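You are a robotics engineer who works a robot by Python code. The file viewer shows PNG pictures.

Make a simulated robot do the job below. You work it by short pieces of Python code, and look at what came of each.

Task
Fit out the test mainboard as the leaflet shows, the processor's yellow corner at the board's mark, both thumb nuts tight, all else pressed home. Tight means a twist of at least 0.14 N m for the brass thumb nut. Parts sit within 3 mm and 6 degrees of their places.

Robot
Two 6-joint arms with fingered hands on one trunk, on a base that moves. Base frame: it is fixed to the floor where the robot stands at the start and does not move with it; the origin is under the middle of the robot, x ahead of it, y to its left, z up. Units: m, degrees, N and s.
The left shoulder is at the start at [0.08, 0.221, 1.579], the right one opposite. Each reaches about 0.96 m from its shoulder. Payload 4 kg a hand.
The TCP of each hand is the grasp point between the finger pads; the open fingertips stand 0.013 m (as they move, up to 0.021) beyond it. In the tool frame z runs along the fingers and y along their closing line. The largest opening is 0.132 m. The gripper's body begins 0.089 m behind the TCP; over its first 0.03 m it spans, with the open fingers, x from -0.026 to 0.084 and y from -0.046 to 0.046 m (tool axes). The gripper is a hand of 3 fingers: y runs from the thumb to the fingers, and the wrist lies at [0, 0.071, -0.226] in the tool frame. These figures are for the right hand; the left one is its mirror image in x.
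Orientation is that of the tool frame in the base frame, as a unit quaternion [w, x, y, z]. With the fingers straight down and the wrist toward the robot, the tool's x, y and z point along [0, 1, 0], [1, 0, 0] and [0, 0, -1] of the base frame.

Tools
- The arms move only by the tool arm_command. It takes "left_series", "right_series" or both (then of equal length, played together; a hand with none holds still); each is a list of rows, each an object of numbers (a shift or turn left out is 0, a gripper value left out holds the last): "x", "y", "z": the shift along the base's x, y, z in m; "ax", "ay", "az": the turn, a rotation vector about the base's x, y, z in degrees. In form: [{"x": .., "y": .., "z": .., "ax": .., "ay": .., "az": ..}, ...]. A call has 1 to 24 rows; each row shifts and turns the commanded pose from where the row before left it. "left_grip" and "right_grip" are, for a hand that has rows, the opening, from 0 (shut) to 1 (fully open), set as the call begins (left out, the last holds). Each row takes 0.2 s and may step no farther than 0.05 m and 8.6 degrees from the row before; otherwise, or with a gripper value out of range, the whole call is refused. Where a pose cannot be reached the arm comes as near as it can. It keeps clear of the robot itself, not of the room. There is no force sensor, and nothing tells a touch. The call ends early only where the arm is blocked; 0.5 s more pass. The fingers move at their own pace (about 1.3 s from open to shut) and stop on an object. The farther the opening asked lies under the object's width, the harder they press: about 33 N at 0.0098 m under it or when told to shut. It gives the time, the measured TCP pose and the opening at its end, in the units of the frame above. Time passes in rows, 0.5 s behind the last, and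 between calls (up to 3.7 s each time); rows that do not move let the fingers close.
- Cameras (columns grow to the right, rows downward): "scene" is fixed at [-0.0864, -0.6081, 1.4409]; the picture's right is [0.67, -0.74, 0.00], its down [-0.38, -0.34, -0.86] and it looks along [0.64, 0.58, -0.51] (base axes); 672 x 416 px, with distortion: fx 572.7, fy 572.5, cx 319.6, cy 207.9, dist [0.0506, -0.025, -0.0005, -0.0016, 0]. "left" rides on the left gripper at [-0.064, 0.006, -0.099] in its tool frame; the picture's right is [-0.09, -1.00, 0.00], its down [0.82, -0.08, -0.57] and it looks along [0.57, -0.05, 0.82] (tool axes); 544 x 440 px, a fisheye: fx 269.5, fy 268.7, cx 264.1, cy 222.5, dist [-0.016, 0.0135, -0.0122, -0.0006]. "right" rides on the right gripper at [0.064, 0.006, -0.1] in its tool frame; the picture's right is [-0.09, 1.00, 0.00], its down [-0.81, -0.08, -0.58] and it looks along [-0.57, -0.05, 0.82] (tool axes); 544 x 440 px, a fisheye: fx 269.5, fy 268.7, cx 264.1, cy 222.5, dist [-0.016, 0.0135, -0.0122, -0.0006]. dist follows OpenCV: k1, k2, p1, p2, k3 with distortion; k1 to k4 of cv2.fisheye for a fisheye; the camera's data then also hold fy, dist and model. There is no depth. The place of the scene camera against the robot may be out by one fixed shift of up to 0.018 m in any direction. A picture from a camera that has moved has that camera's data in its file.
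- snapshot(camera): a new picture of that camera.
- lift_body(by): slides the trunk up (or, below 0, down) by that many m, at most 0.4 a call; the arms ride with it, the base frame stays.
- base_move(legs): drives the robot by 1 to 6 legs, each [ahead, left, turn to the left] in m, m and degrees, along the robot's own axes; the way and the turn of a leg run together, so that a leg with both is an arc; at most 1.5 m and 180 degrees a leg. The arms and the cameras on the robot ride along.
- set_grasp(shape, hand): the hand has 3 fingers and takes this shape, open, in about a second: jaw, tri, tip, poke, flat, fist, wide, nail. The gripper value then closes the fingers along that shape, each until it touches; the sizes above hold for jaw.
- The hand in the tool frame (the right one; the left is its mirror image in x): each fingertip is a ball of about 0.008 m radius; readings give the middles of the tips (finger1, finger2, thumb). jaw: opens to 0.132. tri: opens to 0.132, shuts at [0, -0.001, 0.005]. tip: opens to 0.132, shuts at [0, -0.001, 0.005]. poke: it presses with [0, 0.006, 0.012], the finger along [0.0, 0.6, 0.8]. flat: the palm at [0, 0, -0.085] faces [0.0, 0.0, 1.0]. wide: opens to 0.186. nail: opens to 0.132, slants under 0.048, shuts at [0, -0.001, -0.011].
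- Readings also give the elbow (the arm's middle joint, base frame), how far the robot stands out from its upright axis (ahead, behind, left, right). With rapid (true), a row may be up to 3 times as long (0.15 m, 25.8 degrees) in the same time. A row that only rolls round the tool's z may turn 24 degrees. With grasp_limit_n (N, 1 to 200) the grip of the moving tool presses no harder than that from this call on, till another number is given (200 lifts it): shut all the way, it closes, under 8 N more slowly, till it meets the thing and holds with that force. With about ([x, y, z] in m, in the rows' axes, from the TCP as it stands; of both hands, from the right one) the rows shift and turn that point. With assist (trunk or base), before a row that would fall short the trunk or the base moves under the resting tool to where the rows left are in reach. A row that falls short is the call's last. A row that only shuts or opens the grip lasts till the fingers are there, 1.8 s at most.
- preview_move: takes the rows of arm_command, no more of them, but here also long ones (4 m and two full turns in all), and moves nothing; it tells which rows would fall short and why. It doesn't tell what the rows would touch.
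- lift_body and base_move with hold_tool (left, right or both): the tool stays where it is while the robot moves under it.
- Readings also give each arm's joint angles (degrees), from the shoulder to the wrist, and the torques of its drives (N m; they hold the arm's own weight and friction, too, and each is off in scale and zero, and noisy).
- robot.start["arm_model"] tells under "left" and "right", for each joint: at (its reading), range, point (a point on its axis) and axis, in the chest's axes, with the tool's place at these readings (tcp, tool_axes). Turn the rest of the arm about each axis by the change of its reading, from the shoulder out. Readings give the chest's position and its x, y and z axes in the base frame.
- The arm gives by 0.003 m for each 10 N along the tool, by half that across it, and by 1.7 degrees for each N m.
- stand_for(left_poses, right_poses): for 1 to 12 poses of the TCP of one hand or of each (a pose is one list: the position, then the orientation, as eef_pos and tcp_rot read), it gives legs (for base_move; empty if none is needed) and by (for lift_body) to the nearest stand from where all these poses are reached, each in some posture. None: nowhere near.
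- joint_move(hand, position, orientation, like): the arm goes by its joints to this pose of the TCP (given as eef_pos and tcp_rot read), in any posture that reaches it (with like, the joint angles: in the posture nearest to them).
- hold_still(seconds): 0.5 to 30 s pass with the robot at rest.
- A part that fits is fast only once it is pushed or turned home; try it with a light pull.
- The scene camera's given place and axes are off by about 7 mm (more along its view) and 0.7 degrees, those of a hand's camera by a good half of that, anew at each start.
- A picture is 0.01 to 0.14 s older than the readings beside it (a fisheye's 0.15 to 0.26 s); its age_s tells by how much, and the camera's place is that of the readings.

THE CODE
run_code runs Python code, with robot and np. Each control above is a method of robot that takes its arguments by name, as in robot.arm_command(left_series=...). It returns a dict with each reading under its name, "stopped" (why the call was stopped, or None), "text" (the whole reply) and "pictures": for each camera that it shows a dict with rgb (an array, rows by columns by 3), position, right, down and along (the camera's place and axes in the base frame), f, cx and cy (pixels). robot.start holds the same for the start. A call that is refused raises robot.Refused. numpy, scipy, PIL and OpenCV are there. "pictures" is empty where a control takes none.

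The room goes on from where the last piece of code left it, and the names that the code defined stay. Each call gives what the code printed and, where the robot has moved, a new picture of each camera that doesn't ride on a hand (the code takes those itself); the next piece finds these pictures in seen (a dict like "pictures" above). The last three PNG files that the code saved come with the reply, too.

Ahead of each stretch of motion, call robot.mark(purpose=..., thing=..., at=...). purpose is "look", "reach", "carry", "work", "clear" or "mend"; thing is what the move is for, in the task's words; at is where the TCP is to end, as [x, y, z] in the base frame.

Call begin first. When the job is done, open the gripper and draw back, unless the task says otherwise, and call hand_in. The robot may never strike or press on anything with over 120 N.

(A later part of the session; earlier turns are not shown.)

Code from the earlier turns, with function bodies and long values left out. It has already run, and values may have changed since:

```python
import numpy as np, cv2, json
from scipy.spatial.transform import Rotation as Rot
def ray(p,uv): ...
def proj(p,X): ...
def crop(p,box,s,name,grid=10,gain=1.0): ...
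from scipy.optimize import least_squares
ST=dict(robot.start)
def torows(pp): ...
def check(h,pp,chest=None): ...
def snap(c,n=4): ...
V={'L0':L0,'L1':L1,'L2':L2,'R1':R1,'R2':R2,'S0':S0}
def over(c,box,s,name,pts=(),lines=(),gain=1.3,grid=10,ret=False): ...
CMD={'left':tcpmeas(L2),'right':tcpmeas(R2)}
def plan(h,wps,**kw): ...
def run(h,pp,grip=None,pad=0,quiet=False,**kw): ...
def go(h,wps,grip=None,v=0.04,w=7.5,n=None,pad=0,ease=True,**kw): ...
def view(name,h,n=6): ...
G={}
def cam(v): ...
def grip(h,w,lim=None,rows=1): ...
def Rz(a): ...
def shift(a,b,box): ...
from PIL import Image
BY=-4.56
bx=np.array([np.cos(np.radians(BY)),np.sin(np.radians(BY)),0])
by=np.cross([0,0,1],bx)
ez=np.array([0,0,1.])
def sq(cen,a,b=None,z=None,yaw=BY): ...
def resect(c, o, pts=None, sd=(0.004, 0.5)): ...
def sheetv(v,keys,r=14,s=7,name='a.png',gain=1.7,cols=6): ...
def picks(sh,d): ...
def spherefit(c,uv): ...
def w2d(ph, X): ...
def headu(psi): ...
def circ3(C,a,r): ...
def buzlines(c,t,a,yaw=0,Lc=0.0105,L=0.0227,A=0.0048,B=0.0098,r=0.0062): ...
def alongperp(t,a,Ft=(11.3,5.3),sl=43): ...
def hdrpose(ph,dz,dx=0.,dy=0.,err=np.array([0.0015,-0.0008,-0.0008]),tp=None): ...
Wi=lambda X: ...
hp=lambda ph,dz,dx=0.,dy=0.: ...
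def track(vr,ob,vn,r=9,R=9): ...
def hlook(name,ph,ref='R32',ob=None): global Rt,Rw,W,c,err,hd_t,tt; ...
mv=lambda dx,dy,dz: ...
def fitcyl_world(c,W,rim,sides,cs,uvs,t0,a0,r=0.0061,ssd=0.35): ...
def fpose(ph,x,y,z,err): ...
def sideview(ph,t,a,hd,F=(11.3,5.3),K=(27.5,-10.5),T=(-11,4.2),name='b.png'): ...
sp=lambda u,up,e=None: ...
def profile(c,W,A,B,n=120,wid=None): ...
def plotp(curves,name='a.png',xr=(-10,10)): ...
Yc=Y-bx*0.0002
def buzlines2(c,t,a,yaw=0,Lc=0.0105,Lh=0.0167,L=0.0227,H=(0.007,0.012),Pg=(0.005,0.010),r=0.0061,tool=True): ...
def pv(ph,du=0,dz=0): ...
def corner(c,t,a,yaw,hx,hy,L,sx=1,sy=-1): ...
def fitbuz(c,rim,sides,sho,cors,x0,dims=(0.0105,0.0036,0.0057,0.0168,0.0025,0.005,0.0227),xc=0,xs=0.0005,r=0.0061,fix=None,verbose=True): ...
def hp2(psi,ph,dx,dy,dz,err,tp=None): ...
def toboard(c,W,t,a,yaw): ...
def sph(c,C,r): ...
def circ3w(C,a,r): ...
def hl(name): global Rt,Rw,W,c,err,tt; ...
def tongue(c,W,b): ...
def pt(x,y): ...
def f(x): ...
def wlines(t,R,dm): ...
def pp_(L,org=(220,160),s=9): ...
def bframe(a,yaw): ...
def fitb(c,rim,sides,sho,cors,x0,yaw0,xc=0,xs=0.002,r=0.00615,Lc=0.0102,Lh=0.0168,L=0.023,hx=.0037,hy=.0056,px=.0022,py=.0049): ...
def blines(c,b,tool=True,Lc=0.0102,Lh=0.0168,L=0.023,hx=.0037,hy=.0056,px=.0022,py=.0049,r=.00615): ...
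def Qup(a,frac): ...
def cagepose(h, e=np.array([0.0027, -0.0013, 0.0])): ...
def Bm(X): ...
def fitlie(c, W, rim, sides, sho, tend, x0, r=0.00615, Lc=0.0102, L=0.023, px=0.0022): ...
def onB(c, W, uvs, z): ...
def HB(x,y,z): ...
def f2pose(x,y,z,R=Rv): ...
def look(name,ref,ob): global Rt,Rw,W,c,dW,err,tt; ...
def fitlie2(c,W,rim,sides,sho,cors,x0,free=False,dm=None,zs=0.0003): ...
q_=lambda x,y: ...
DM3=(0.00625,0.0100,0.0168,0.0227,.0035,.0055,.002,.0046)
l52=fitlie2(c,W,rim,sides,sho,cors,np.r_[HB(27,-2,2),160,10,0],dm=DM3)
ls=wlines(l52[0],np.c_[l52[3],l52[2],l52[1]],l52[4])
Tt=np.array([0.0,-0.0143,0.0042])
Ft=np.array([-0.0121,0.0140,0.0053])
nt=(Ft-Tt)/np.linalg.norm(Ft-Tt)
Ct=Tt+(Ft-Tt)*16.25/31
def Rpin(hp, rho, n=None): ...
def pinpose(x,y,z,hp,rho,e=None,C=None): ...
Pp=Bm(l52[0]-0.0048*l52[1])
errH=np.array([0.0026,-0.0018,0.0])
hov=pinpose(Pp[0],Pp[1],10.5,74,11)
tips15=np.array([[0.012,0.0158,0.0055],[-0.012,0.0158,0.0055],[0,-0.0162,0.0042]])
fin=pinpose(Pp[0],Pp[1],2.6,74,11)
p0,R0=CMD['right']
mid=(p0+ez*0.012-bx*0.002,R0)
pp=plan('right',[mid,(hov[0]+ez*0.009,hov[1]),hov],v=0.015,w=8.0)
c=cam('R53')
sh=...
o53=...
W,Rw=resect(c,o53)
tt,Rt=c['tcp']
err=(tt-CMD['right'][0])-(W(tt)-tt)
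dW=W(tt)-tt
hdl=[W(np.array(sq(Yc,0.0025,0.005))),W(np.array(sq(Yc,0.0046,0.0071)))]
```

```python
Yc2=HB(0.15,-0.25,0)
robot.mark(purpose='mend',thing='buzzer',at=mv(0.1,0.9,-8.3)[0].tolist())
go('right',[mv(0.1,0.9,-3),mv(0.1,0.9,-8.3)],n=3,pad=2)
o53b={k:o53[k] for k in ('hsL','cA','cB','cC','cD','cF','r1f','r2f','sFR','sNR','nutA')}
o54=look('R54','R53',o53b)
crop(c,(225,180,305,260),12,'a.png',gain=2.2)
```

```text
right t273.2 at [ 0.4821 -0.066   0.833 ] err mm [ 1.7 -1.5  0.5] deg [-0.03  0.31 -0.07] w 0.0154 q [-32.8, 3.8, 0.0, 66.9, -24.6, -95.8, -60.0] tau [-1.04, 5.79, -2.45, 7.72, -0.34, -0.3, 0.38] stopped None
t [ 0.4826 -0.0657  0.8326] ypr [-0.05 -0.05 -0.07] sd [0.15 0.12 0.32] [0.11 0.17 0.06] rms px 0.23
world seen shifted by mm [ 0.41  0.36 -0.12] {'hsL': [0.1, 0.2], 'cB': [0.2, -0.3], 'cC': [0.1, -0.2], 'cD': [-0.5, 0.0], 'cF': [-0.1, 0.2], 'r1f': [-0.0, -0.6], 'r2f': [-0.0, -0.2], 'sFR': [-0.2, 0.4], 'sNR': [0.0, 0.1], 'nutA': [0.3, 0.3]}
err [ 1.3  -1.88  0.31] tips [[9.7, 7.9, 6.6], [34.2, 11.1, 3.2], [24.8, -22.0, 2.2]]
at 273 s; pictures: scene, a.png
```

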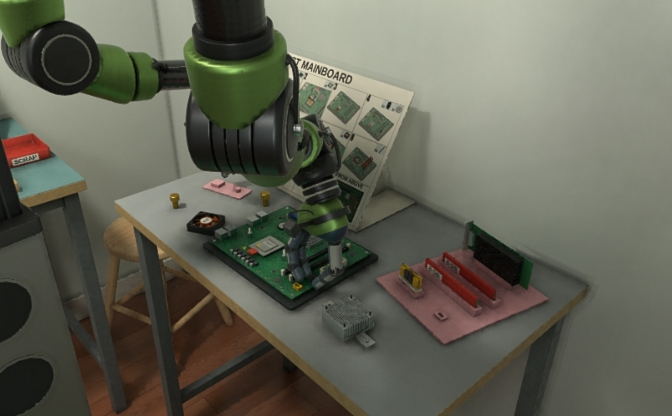

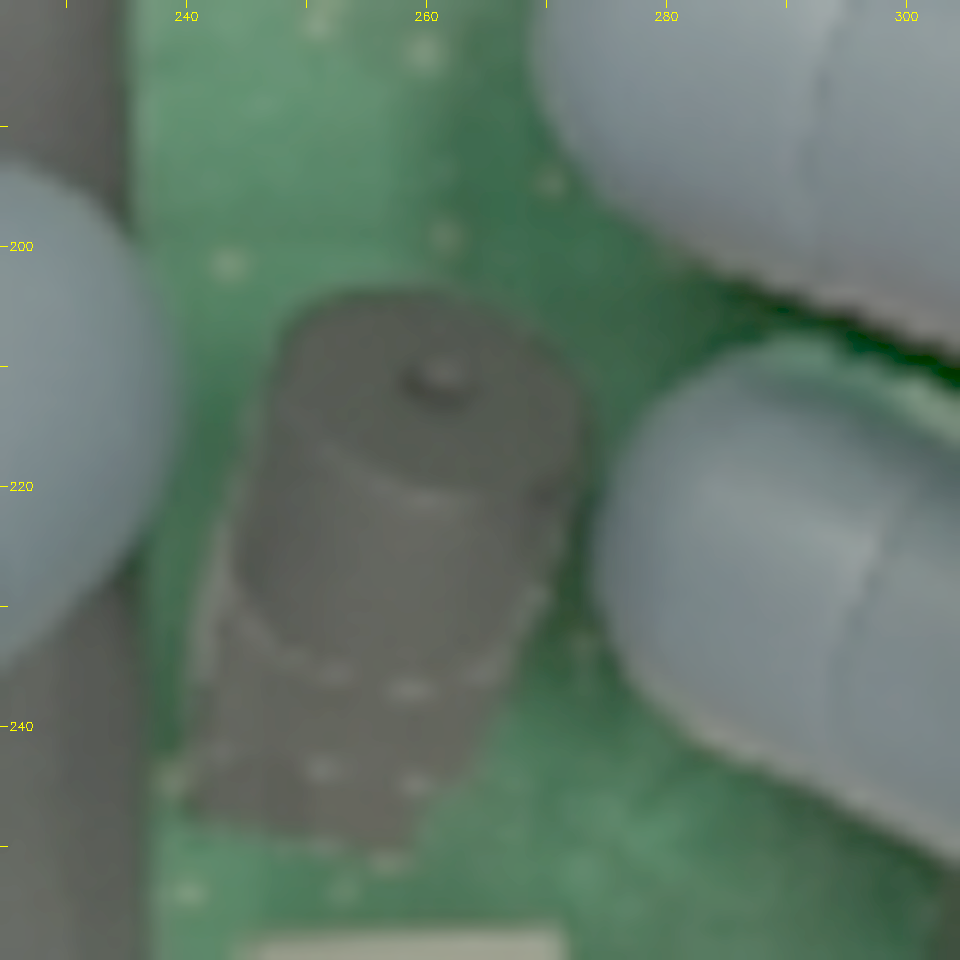

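```python
robot.mark(purpose='mend',thing='buzzer',at=mv(1.6,-0.3,-0.3)[0].tolist())
go('right',[mv(1.6,-0.3,-0.3)],n=1,pad=1)
grip('right',0.008,lim=4,rows=3)
o55=look('R55','R54',o54)
crop(c,(225,180,305,260),12,'a.png',gain=2.2)
```

```text
right t273.8 at [ 0.4837 -0.0665  0.8326] err mm [ 1.7 -1.6  0.4] deg [-0.03  0.2  -0.08] w 0.0154 q [-32.6, 3.9, 0.0, 66.7, -24.7, -95.6, -60.1] tau [-0.52, 6.19, -2.24, 6.19, -0.46, -0.27, 0.38] stopped None
right t275.1 w 0.0118 tips [[0.0117, 0.0115, 0.0045], [-0.0118, 0.0122, 0.0054], [-0.0001, -0.0128, 0.0025]] at [0.4839, -0.0665, 0.8324] stopped None
t [ 0.4844 -0.0666  0.8332] ypr [-0.07 -0.02 -0.08] sd [0.14 0.12 0.29] [0.1  0.15 0.05] rms px 0.17
world seen shifted by mm [0.41 0.24 0.64] {'hsL': [-0.1, 0.2], 'cB': [0.0, -0.3], 'cC': [-0.1, 0.2], 'cD': [-0.1, -0.1], 'cF': [-0.0, -0.1], 'r1f': [-0.1, -0.5], 'r2f': [0.2, -0.1], 'sFR': [-0.1, 0.4], 'sNR': [0.1, 0.0], 'nutA': [0.2, 0.2]}
err [ 1.54 -2.13 -0.26] tips [[13.1, 3.9, 6.0], [35.8, 7.6, 1.3], [27.6, -18.8, 3.5]]
at 275 s; pictures: scene, a.png
```

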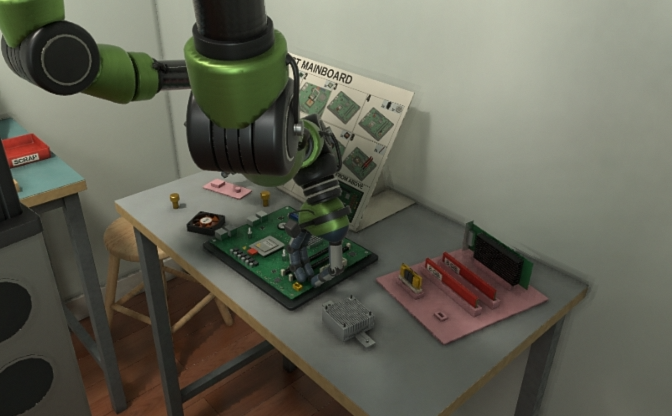

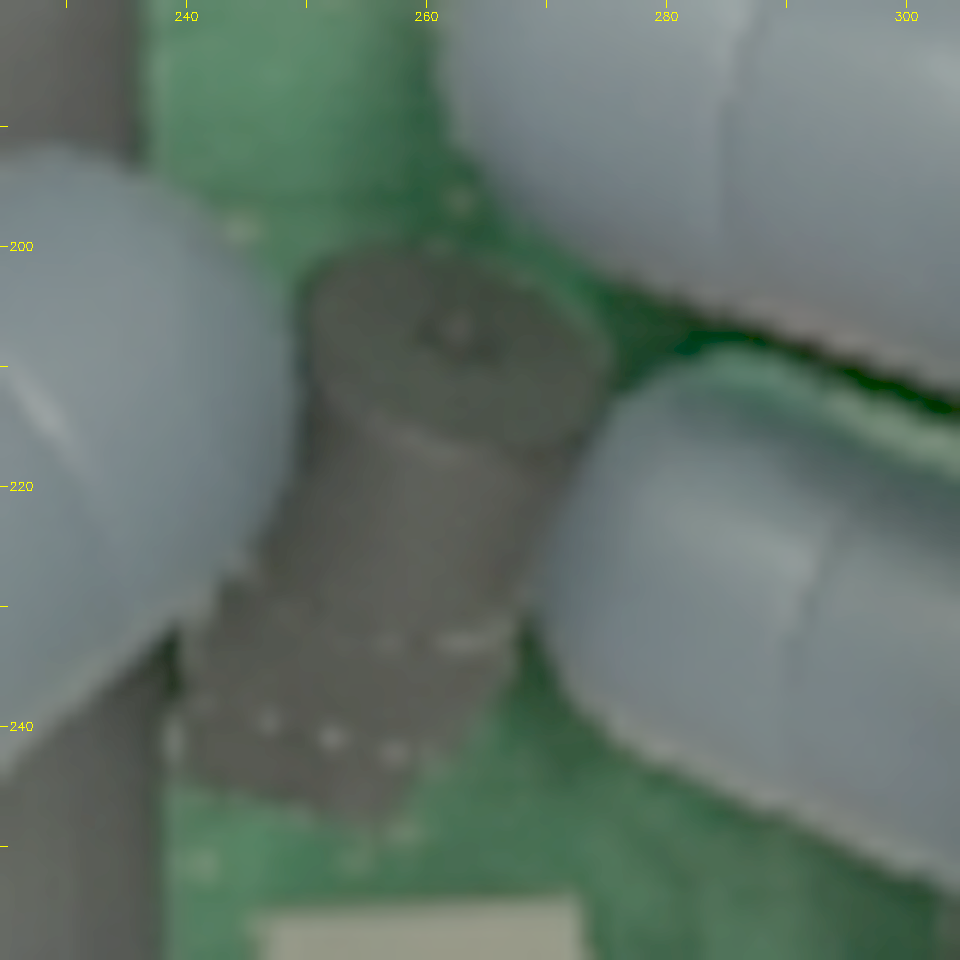

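```python
robot.mark(purpose='mend',thing='buzzer',at=mv(0,0,9)[0].tolist())
go('right',[mv(0,0,9)],n=2,pad=2)
o56=look('R56','R55',o55);print(ST['right_fingertips'])
print(shift(V['R55'],V['R56'],(253,203,273,235)))
crop(c,(225,180,305,260),12,'a.png',gain=2.2)
```

```text
right t276.4 at [ 0.4836 -0.0672  0.8409] err mm [ 1.6 -2.3 -0.3] deg [-0.03  0.31 -0.07] w 0.0103 q [-32.7, 3.4, 0.0, 68.8, -24.8, -97.2, -60.7] tau [-0.9, 6.99, -2.51, 7.82, -0.32, -0.61, 0.23] stopped None
t [ 0.4837 -0.0672  0.8409] ypr [-0.05  0.   -0.01] sd [0.17 0.14 0.32] [0.12 0.18 0.06] rms px 0.30
world seen shifted by mm [ 0.13 -0.19  0.31] {'hsL': [0.1, 0.3], 'cB': [0.0, -0.3], 'cC': [-0.2, 0.4], 'cD': [1.0, 0.0], 'r1f': [-0.2, -0.7], 'r2f': [0.1, -0.1], 'sFR': [-0.4, 0.4], 'sNR': [0.1, 0.0], 'nutA': [-0.0, -0.2]}
err [ 1.46 -1.85 -0.97] tips [[11.9, 4.0, 14.8], [35.7, 7.9, 9.6], [27.5, -18.5, 11.8]]
[[0.0128, 0.0115, 0.0042], [-0.0118, 0.0122, 0.0054], [-0.0001, -0.0128, 0.0025]]
(array([-0.2 , -0.45], dtype=float32), 0.859)
at 276 s; pictures: scene, a.png
```

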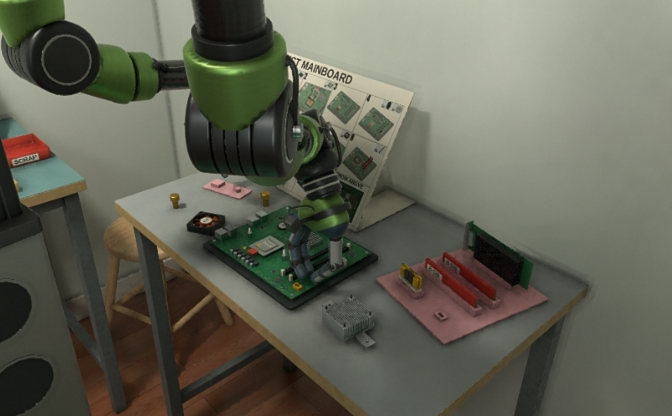

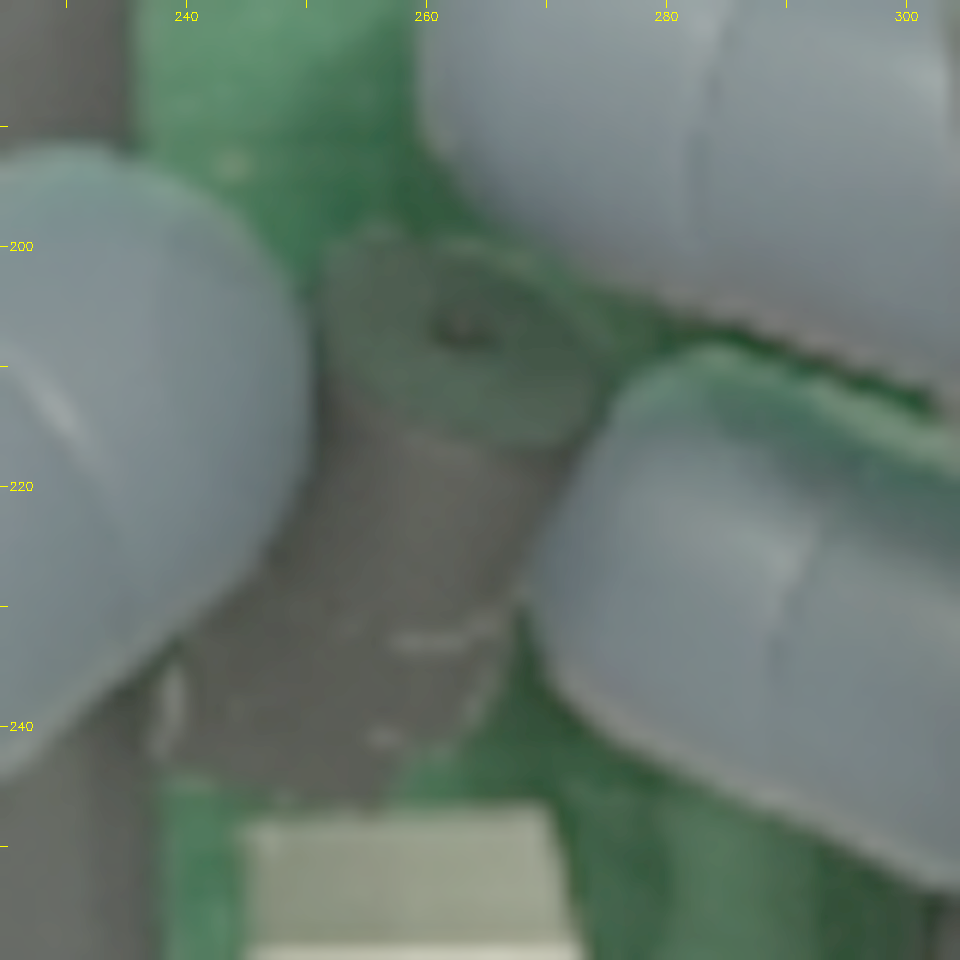

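```python
crop(cam('R55'),(232,192,282,256),15,'a.png',gain=2.6);crop(cam('R56'),(232,192,282,256),15,'b.png',gain=2.6)
Image.fromarray(np.hstack([np.array(Image.open('a.png')),np.array(Image.open('b.png'))])).save('a.png')
V['S33']=snap('scene',12); G['dv_S33']=G['dv_S0'];cs=cam('S33')
crop(cs,(290,250,340,292),20,'b.png',gain=2.0)
```

```text
at 276 s; pictures: a.png, b.png
```

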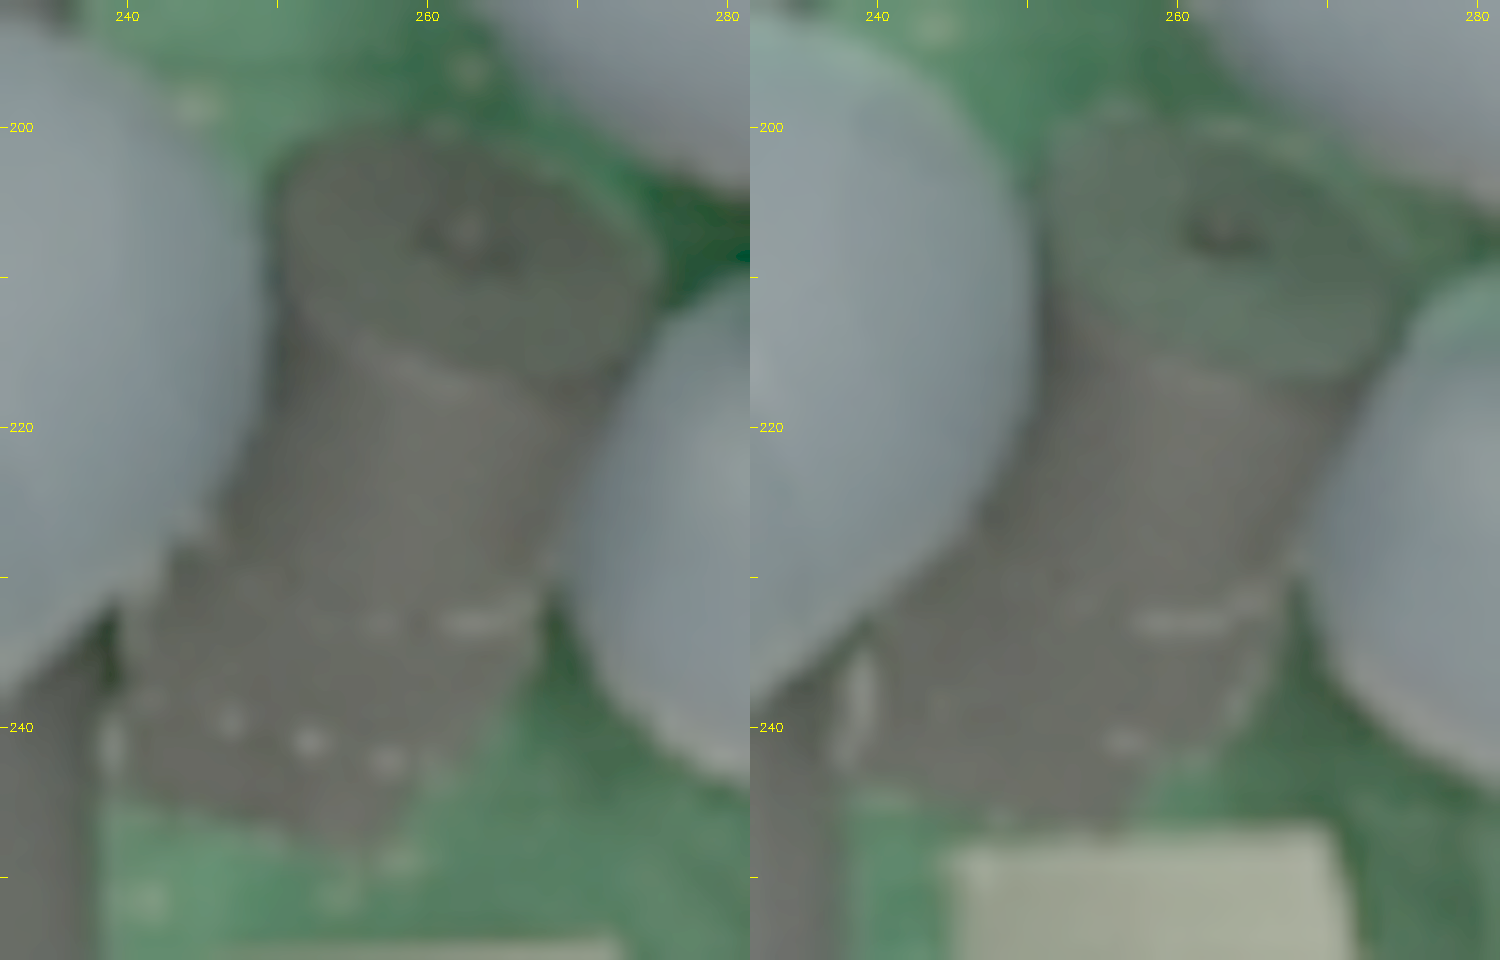

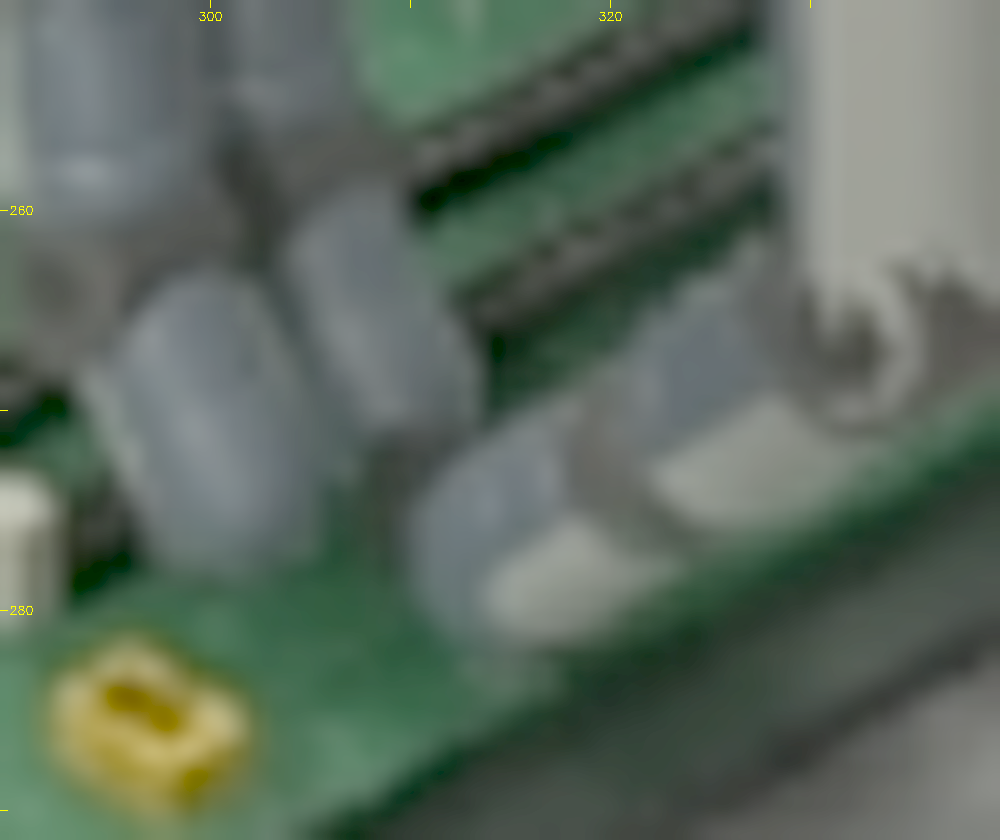

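```python
def fitg(c,rim,sides,sho,cors,t0,R0,prior,dm=None,rs_=25):
    # buzzer in the tool frame; R columns: thin, wide, axis(up)
    r,Lc,Lh,L,hx,hy,px,py=DM3 if dm is None else dm
    tt,Rt=c['tcp'];o=Rt.T@(c['position']-tt);rs=ray(c,sides)@Rt if len(sides) else [];th=np.linspace(0,2*np.pi,1441)
    D={'u':(hx,hy,Lc),'h':(hx,hy,Lh),'p':(px,py,L)}
    def un(x): return x[:3],R0@Rot.from_rotvec(x[3:6]).as_matrix()
    def f(x):
        t,R=un(x);u,e,a=R.T;res=[]
        for pts,C in((rim,t),(sho,t-Lc*a)):
            if len(pts):
                q=proj(c,tt+(C+r*(np.outer(np.cos(th),e)+np.outer(np.sin(th),u)))@Rt.T)
                res+=[np.linalg.norm(q-p,axis=1).min()/0.6 for p in pts]
        for dd in rs:
            n=np.cross(dd,a);n/=np.linalg.norm(n);res.append((abs((t-o)@n)-r)/0.0003)
        for k,su,se,uv in cors:
            A,B_,l=D[k];res+=list((proj(c,(tt+Rt@(t-l*a+su*A*u+se*B_*e))[None])[0]-uv)/0.6)
        res+=list(prior(t,R))+list(np.degrees(x[3:6])/rs_)
        return np.array(res)
    s=least_squares(f,np.r_[t0,0,0,0],x_scale=[1e-3]*3+[.05]*3);t,R=un(s.x);sd=np.sqrt(np.diag(np.linalg.pinv(s.jac.T@s.jac)))
    print('TOOL top',(t*1e3).round(1),'foot',((t-L*R[:,2])*1e3).round(1),'axis',R[:,2].round(2),'wide',R[:,1].round(2),'rms %.2f'%np.sqrt(np.mean(s.fun**2)),'sd',(sd[:3]*1e3).round(2),np.degrees(sd[3:]).round(1))
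    return t,R
def glines(c,b,dm=None):
    tt,Rt=c['tcp'];return [tt+np.array(l)@Rt.T for l in wlines(b[0],b[1],DM3 if dm is None else dm)]
def gboard(b,tt,Rt,dW):
    t=tt+Rt@b[0]-dW;R=Rz(-BY)@Rt@b[1];a=R[:,2];e=R[:,1]*np.sign(R[1,1])
    print('BOARD top',Bm(t).round(1),'foot',Bm(t-0.0227*Rt@b[1][:,2]).round(1),'lean x %.1f y %.1f; wide axis heading %.1f slope %.1f'%(np.degrees(np.arctan2(a[0],a[2])),np.degrees(np.arcsin(a[1])),np.degrees(np.arctan2(e[1],e[0])),np.degrees(np.arcsin(e[2]))))
c55=cam('R55');W55,_=resect(c55,o55);t55,R55_=c55['tcp'];d55=W55(t55)-t55
o_=(232,192);q_=lambda x,y: pp_([(x,y)],o_,15)[0]
rim=pp_([(268,220),(300,305),(400,350),(550,385),(640,350),(660,270),(570,175),(430,122),(310,140)],o_,15)
sides=pp_([(270,390),(230,500),(620,400),(560,520)],o_,15);sho=pp_([(380,618),(470,618)],o_,15)
Rb0=R55_.T@np.c_[l52[3],l52[2],l52[1]]
if np.linalg.det(Rb0)<0: Rb0[:,1]*=-1
print('wide in board',Rz(-BY)@R55_@Rb0[:,1],'thin',Rz(-BY)@R55_@Rb0[:,0])
sg=np.sign((R55_@Rb0[:,1])@by);su=np.sign((R55_@Rb0[:,0])[2])
cors=[('p',su,-sg,q_(122,790)),('p',su,sg,q_(375,860)),('h',su,sg,q_(465,760))]
b55=fitg(c55,rim,sides,sho,cors,R55_.T@(l52[0]+d55-t55),Rb0,lambda t,R:[((t55+R55_@(t-0.005*R[:,2])-d55)[2]-0.8183-0.0068)/0.0005])
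gboard(b55,t55,R55_,d55)
rim=pp_([(292,220),(325,305),(425,352),(555,388),(630,365),(662,275),(575,175),(440,118),(320,130)],o_,15)
sides=pp_([(285,400),(620,400),(555,520)],o_,15);sho=pp_([(400,618),(480,612)],o_,15)
cors=[('p',su,-sg,q_(105,775)),('p',su,sg,q_(365,845)),('h',su,sg,q_(455,750))]
b56=fitg(c,rim,sides,sho,cors,b55[0],b55[1],lambda t,R:[((t-0.005*R[:,2])[2]-(b55[0]-0.005*b55[1][:,2])[2])/0.0005])
gboard(b56,tt,Rt,dW)
Image.fromarray(np.hstack([over(c55,(232,192,282,256),15,'a.png',lines=glines(c55,b55),gain=2.6),over(c,(232,192,282,256),15,'a.png',lines=glines(c,b56),gain=2.6)])).save('a.png')
tp=np.array(ST['right_fingertips'])
for i in (1,2): print('ball in buzzer frame',(b56[1].T@(tp[i]-b56[0])*1e3).round(1))
```

```text
t [ 0.4844 -0.0666  0.8332] ypr [-0.07 -0.02 -0.08] sd [0.14 0.12 0.29] [0.1  0.15 0.05] rms px 0.17
world seen shifted by mm [0.41 0.24 0.64] {'hsL': [-0.1, 0.2], 'cB': [0.0, -0.3], 'cC': [-0.1, 0.2], 'cD': [-0.1, -0.1], 'cF': [-0.0, -0.1], 'r1f': [-0.1, -0.5], 'r2f': [0.2, -0.1], 'sFR': [-0.1, 0.4], 'sNR': [0.1, 0.0], 'nutA': [0.2, 0.2]}
wide in board [ 0.27366913  0.96182048 -0.00256178] thin [ 0.19868206 -0.05392507  0.97857934]
TOOL top [-1.5  3.   6.2] foot [-22.5  -5.5   7.2] axis [ 0.93  0.37 -0.05] wide [-0.38  0.91 -0.16] rms 2.00 sd [0.31 0.12 0.43] [0.7 0.8 3.1]
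BOARD top [26.6 -2.7  1.3] foot [47.9 -8.4 -4.1] lean x -75.7 y 14.4; wide axis heading 72.4 slope 10.8
TOOL top [-1.5  3.3  6.4] foot [-22.   -6.4   7.6] axis [ 0.9   0.43 -0.05] wide [-0.43  0.9  -0.04] rms 1.95 sd [0.33 0.13 0.47] [0.7 0.8 3.1]
BOARD top [26.5 -2.1  9.4] foot [47.4 -9.   3.8] lean x -74.8 y 17.8; wide axis heading 70.8 slope 3.5
ball in buzzer frame [ 0.8 12.5 -5.4]
ball in buzzer frame [  4.7 -15.   -5.4]
at 276 s; pictures: a.png
```

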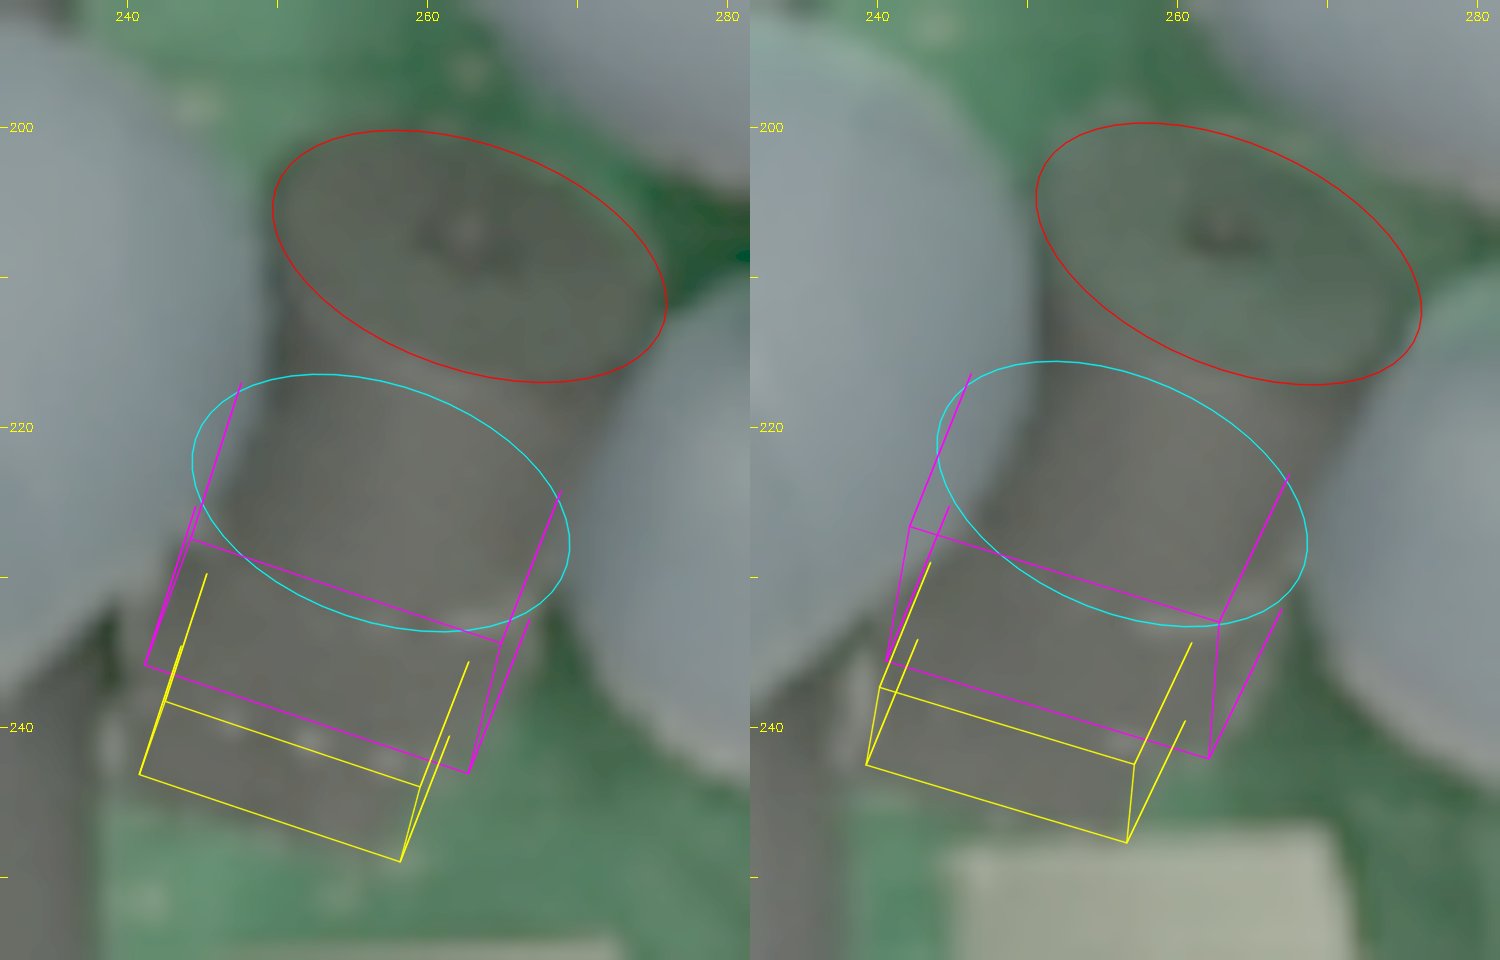

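```python
npin=np.array([-0.425,0.902,0.07]);npin/=np.linalg.norm(npin);Cp=np.array([-0.0064,0.0010,0.0056])
eP=np.array([0.0019,-0.0019,-0.0005])
def pp2(x,y,z,hp,rho,e=None):
    R=Rpin(hp,rho,npin);return (HB(x,y,z)-R@Cp-(eP if e is None else e),R)
for rho in (15,20,24,28):
    q=pp2(39.4,-3.4,4.8,90,rho);pp=plan('right',[q],n=4);print(rho,check('right',pp)); gboard(b56,q[0]+eP,q[1],np.zeros(3))
print([ (j['range']) for j in robot.start['arm_model']['right']['joints']] if 'joints' in robot.start['arm_model']['right'] else robot.start['arm_model']['right'].keys())
```

```text
15 ([17, 19, 21, 24, 25], array([-32.,   4.,   0.,  68., -27., -89., -78.]))
BOARD top [34.  -3.3  5.4] foot [55.6 -3.3 -1.6] lean x -71.9 y -0.0; wide axis heading 88.1 slope 5.8
20 ([17, 18, 21, 23, 24], array([-30.,   7.,   0.,  63., -25., -91., -82.]))
BOARD top [34.1 -3.3  5.9] foot [55.  -3.3 -3. ] lean x -66.9 y -0.0; wide axis heading 87.6 slope 5.6
24 ([17, 18, 20, 22, 23], array([-29.,  10.,   0.,  59., -23., -91., -84.]))
BOARD top [34.2 -3.3  6.3] foot [54.4 -3.3 -4.1] lean x -62.9 y -0.0; wide axis heading 87.2 slope 5.5
28 ([17, 18, 20, 21, 23], array([-27.,  13.,   0.,  54., -22., -92., -86.]))
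BOARD top [34.3 -3.3  6.6] foot [53.7 -3.3 -5.1] lean x -58.9 y -0.0; wide axis heading 86.8 slope 5.3
dict_keys(['at', 'range', 'point', 'axis', 'slides', 'tcp', 'tool_axes'])
at 276 s; pictures: none, as the robot has not moved
```

```python
q=pp2(40.8,-3.4,7.4,90,33)
robot.mark(purpose='mend',thing='buzzer',at=q[0].tolist())
go('right',[pp2(36,-3.8,10.5,82,23),q],v=0.01,w=6,pad=2)
view('R57','right');c=cam('R57');print(ST['right_fingertips'])
print(shift(V['R56'],V['R57'],(253,203,273,235)))
sh=sheetv('R57',['hsL','cA','cB','cC','cD','cF','r1f','r2f','sFR','studR','studL','pp','sNR','r1n','r2n','coin','nutA','cE'],r=12,s=10,name='c.png')
WS=[np.array([HB(56.8,-10.4,z),HB(56.8,3.6,z),HB(111.4,3.6,z),HB(111.4,-10.4,z),HB(56.8,-10.4,z)]) for z in (5.5,-6.3)]
over(c,(225,185,300,275),11,'a.png',lines=glines(c,b56),gain=2.2)
```

```text
right t278.1 at [ 0.4967 -0.0695  0.8395] err mm [ 2.5 -2.3 -0.4] deg [-0.22  0.11 -0.07] w 0.01 q [-26.0, 18.0, 0.0, 45.0, -20.5, -91.4, -88.8] tau [-1.43, 9.5, -2.46, 6.45, -0.19, -0.74, 0.27] stopped None
[[0.0128, 0.0115, 0.0042], [-0.0113, 0.0118, 0.0045], [-0.0001, -0.0128, 0.0025]]
(array([17.05,  2.87], dtype=float32), 0.83)
at 278 s; pictures: scene, c.png, a.png
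```

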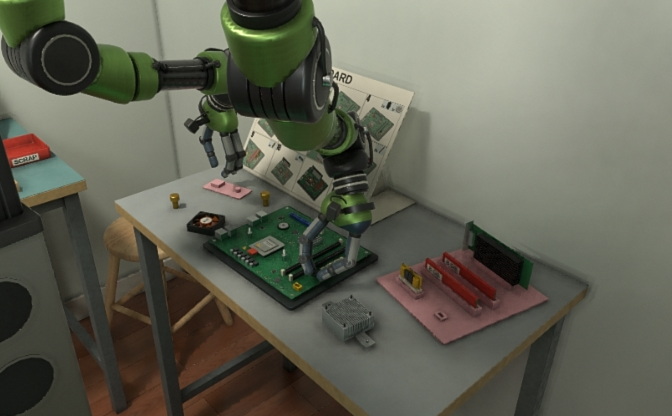

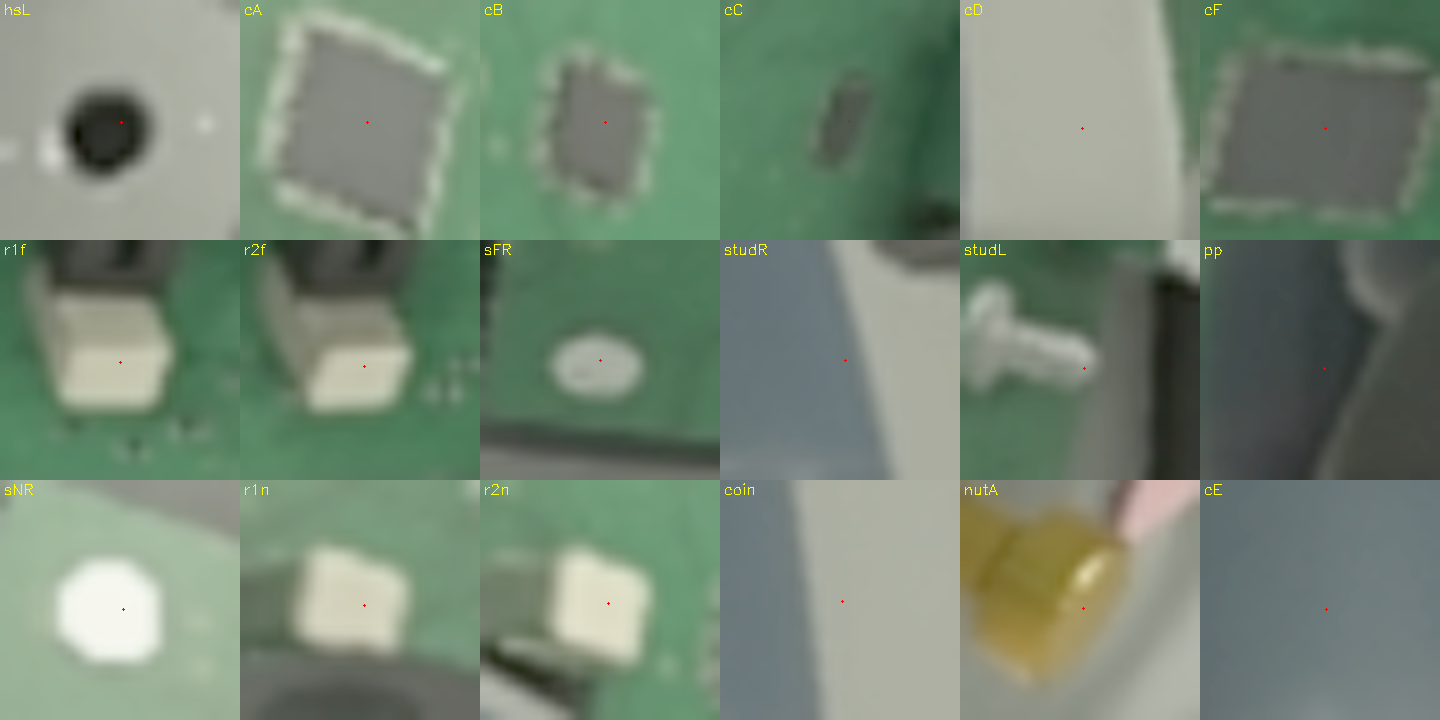

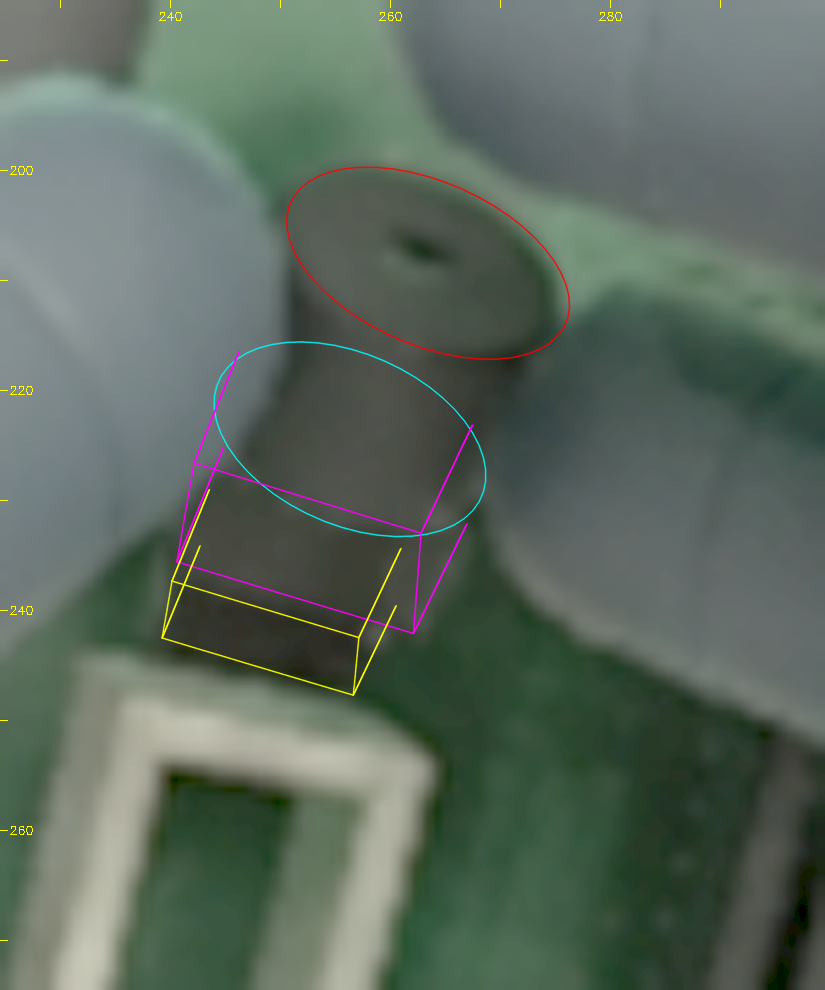

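```python
o57=picks(sh,{'hsL':(107,133),'cA':(358,125),'cB':(598,128),'cC':(843,121),'cF':(1322,134),'r1f':(114,378),'r2f':(360,379),'sFR':(598,367),'sNR':(108,611),'r1n':(352,600),'r2n':(600,607),'studL':(1088,362)})
W,Rw=resect(c,o57); tt,Rt=c['tcp']; err=(tt-CMD['right'][0])-(W(tt)-tt); dW=W(tt)-tt; print(err*1e3); gboard(b56,tt,Rt,dW)
eP=np.array([err[0],err[1],err[2]-0.0008])
def arcP(th,zK,xw=56.8):
    t=np.radians(th);return xw-(17.3*np.cos(t)+0.9*np.sin(t)),zK+17.3*np.sin(t)-0.9*np.cos(t)
wp=[]
for th,zK in ((36,-0.5),(44,0.4),(52,1.0),(59,1.3),(66,1.5)):
    x,z=arcP(th,zK);wp.append(pp2(x,-3.4,z,90,33))
robot.mark(purpose='mend',thing='buzzer',at=wp[-1][0].tolist())
run('right',[CMD['right']]+wp,pad=2)
o58=look('R58','R57',o57);print(ST['right_fingertips'])
crop(c,(225,180,300,260),12,'a.png',gain=2.2)
```

```text
t [ 0.4972 -0.0697  0.8392] ypr [ 0.17 -0.08  0.02] sd [0.2  0.13 0.25] [0.16 0.18 0.07] rms px 0.32
world seen shifted by mm [ 0.47 -0.63  0.25] {'hsL': [-0.1, -0.1], 'cA': [-0.0, -0.1], 'cB': [0.0, -0.4], 'cC': [0.7, 0.1], 'cF': [-0.2, 0.3], 'r1f': [0.2, -0.7], 'r2f': [0.1, -0.5], 'sFR': [-0.2, 0.3], 'sNR': [0.0, 0.2], 'r1n': [0.1, 0.8], 'r2n': [-0.1, -0.2], 'studL': [-0.4, 0.6]}
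[ 2.06097401 -1.18478773 -1.19178104]
BOARD top [36.  -2.6  9. ] foot [54.3 -2.7 -4.4] lean x -53.8 y 0.1; wide axis heading 86.3 slope 4.8
right t279.7 at [ 0.5058 -0.0718  0.8507] err mm [ 3.7 -3.2 -0.3] deg [-0.29 -0.12 -0.06] w 0.0098 q [-25.3, 17.7, 0.0, 47.6, -20.9, -93.4, -90.1] tau [-0.88, 9.79, -2.32, 6.71, -0.21, -0.54, 0.24] stopped None
t [ 0.5064 -0.0725  0.8501] ypr [ 0.03 -0.24  0.26] sd [0.28 0.19 0.28] [0.23 0.22 0.08] rms px 0.36
world seen shifted by mm [ 1.08 -1.2  -0.13] {'hsL': [-0.2, 0.1], 'cB': [-0.1, -0.3], 'cC': [1.2, 0.3], 'cF': [-0.0, 0.3], 'r1f': [0.1, -0.9], 'r2f': [0.1, -0.4], 'sFR': [-0.3, 0.2], 'sNR': [0.1, -0.0], 'r1n': [0.2, 0.5], 'r2n': [0.1, -0.1], 'studL': [-0.8, -0.1]}
err [ 2.14 -1.52 -0.55] tips [[31.5, -2.5, 31.5], [50.5, 9.4, 19.3], [49.1, -17.5, 21.0]]
[[0.0128, 0.0115, 0.0042], [-0.0126, 0.0127, 0.0049], [0.0006, -0.0107, 0.0024]]
at 280 s; pictures: scene, a.png
```

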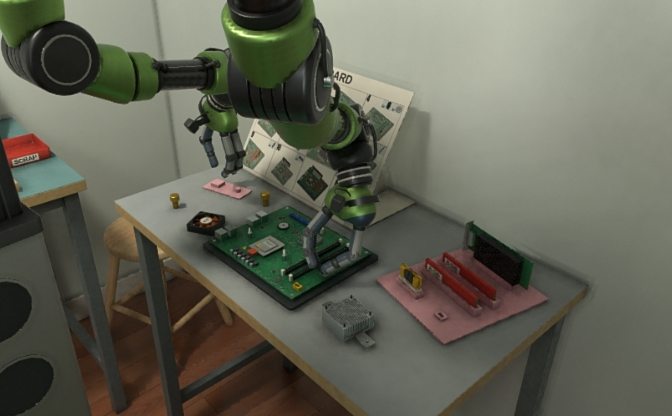

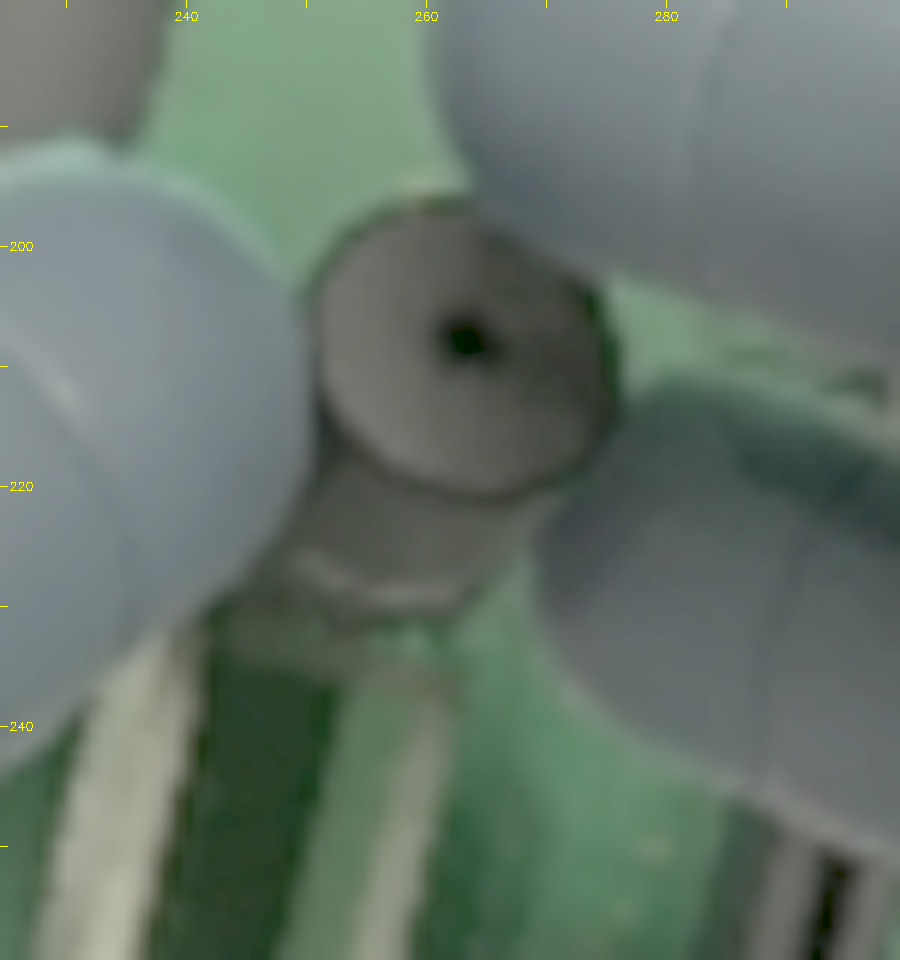

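```python
o_=(225,180);q_=lambda x,y: pp_([(x,y)],o_,12)[0]
rim=pp_([(308,310),(335,240),(400,200),(460,195),(590,290),(618,370),(600,445),(550,485),(480,500),(400,478),(335,415)],o_,12)
sides=pp_([(290,495),(520,535),(490,575)],o_,12);sho=pp_([(300,560),(350,592),(420,600),(465,588)],o_,12)
Rg=Rot.from_rotvec(npin*np.radians(30)).as_matrix()
if (Rg@b56[1][:,2])[2]>0: Rg=Rg.T
b0=(Cp+Rg@(b56[0]-Cp),Rg@b56[1])
Bl=np.array([[-0.0119,0.0122,0.005],[0.0001,-0.012,0.0025]])
def pri(t,R):
    m=(Bl[0]*0.54+Bl[1]*0.46); ft=tt+Rt@(t-0.0227*R[:,2]+su*0.002*R[:,0])-dW
    return [((m-t)@R[:,2]+0.0056)/0.001,(Bm(ft)[0]-56.8)/0.6]
b58=fitg(c,rim,sides,sho,[],b0[0],b0[1],pri,rs_=8); gboard(b58,tt,Rt,dW)
for B_ in list(Bl)+[np.array([0.012,0.0115,0.0043])]: print('ball in buzzer frame',(b58[1].T@(B_-b58[0])*1e3).round(1))
over(c,(225,180,300,260),12,'a.png',lines=glines(c,b58)+[W(l) for l in WS],gain=2.2)
V['S34']=snap('scene',12); G['dv_S34']=G['dv_S0'];cs=cam('S34')
over(cs,(295,245,345,287),20,'b.png',lines=[np.array(l)-dW for l in glines(c,b58)],gain=2.0)
```

```text
TOOL top [-1.   3.1  5.4] foot [-19.7  -3.2  16.7] axis [ 0.82  0.28 -0.49] wide [-0.37  0.93 -0.09] rms 2.01 sd [0.49 0.13 0.75] [0.8 1.2 4.4]
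BOARD top [44.3 -4.2 21.6] foot [54.8 -1.2  1.7] lean x -27.6 y -7.4; wide axis heading 87.9 slope 9.4
ball in buzzer frame [ 2.7 12.5 -6.2]
ball in buzzer frame [  5.9 -14.1  -1.8]
ball in buzzer frame [-6.8  3.1 13.6]
at 280 s; pictures: a.png, b.png
```

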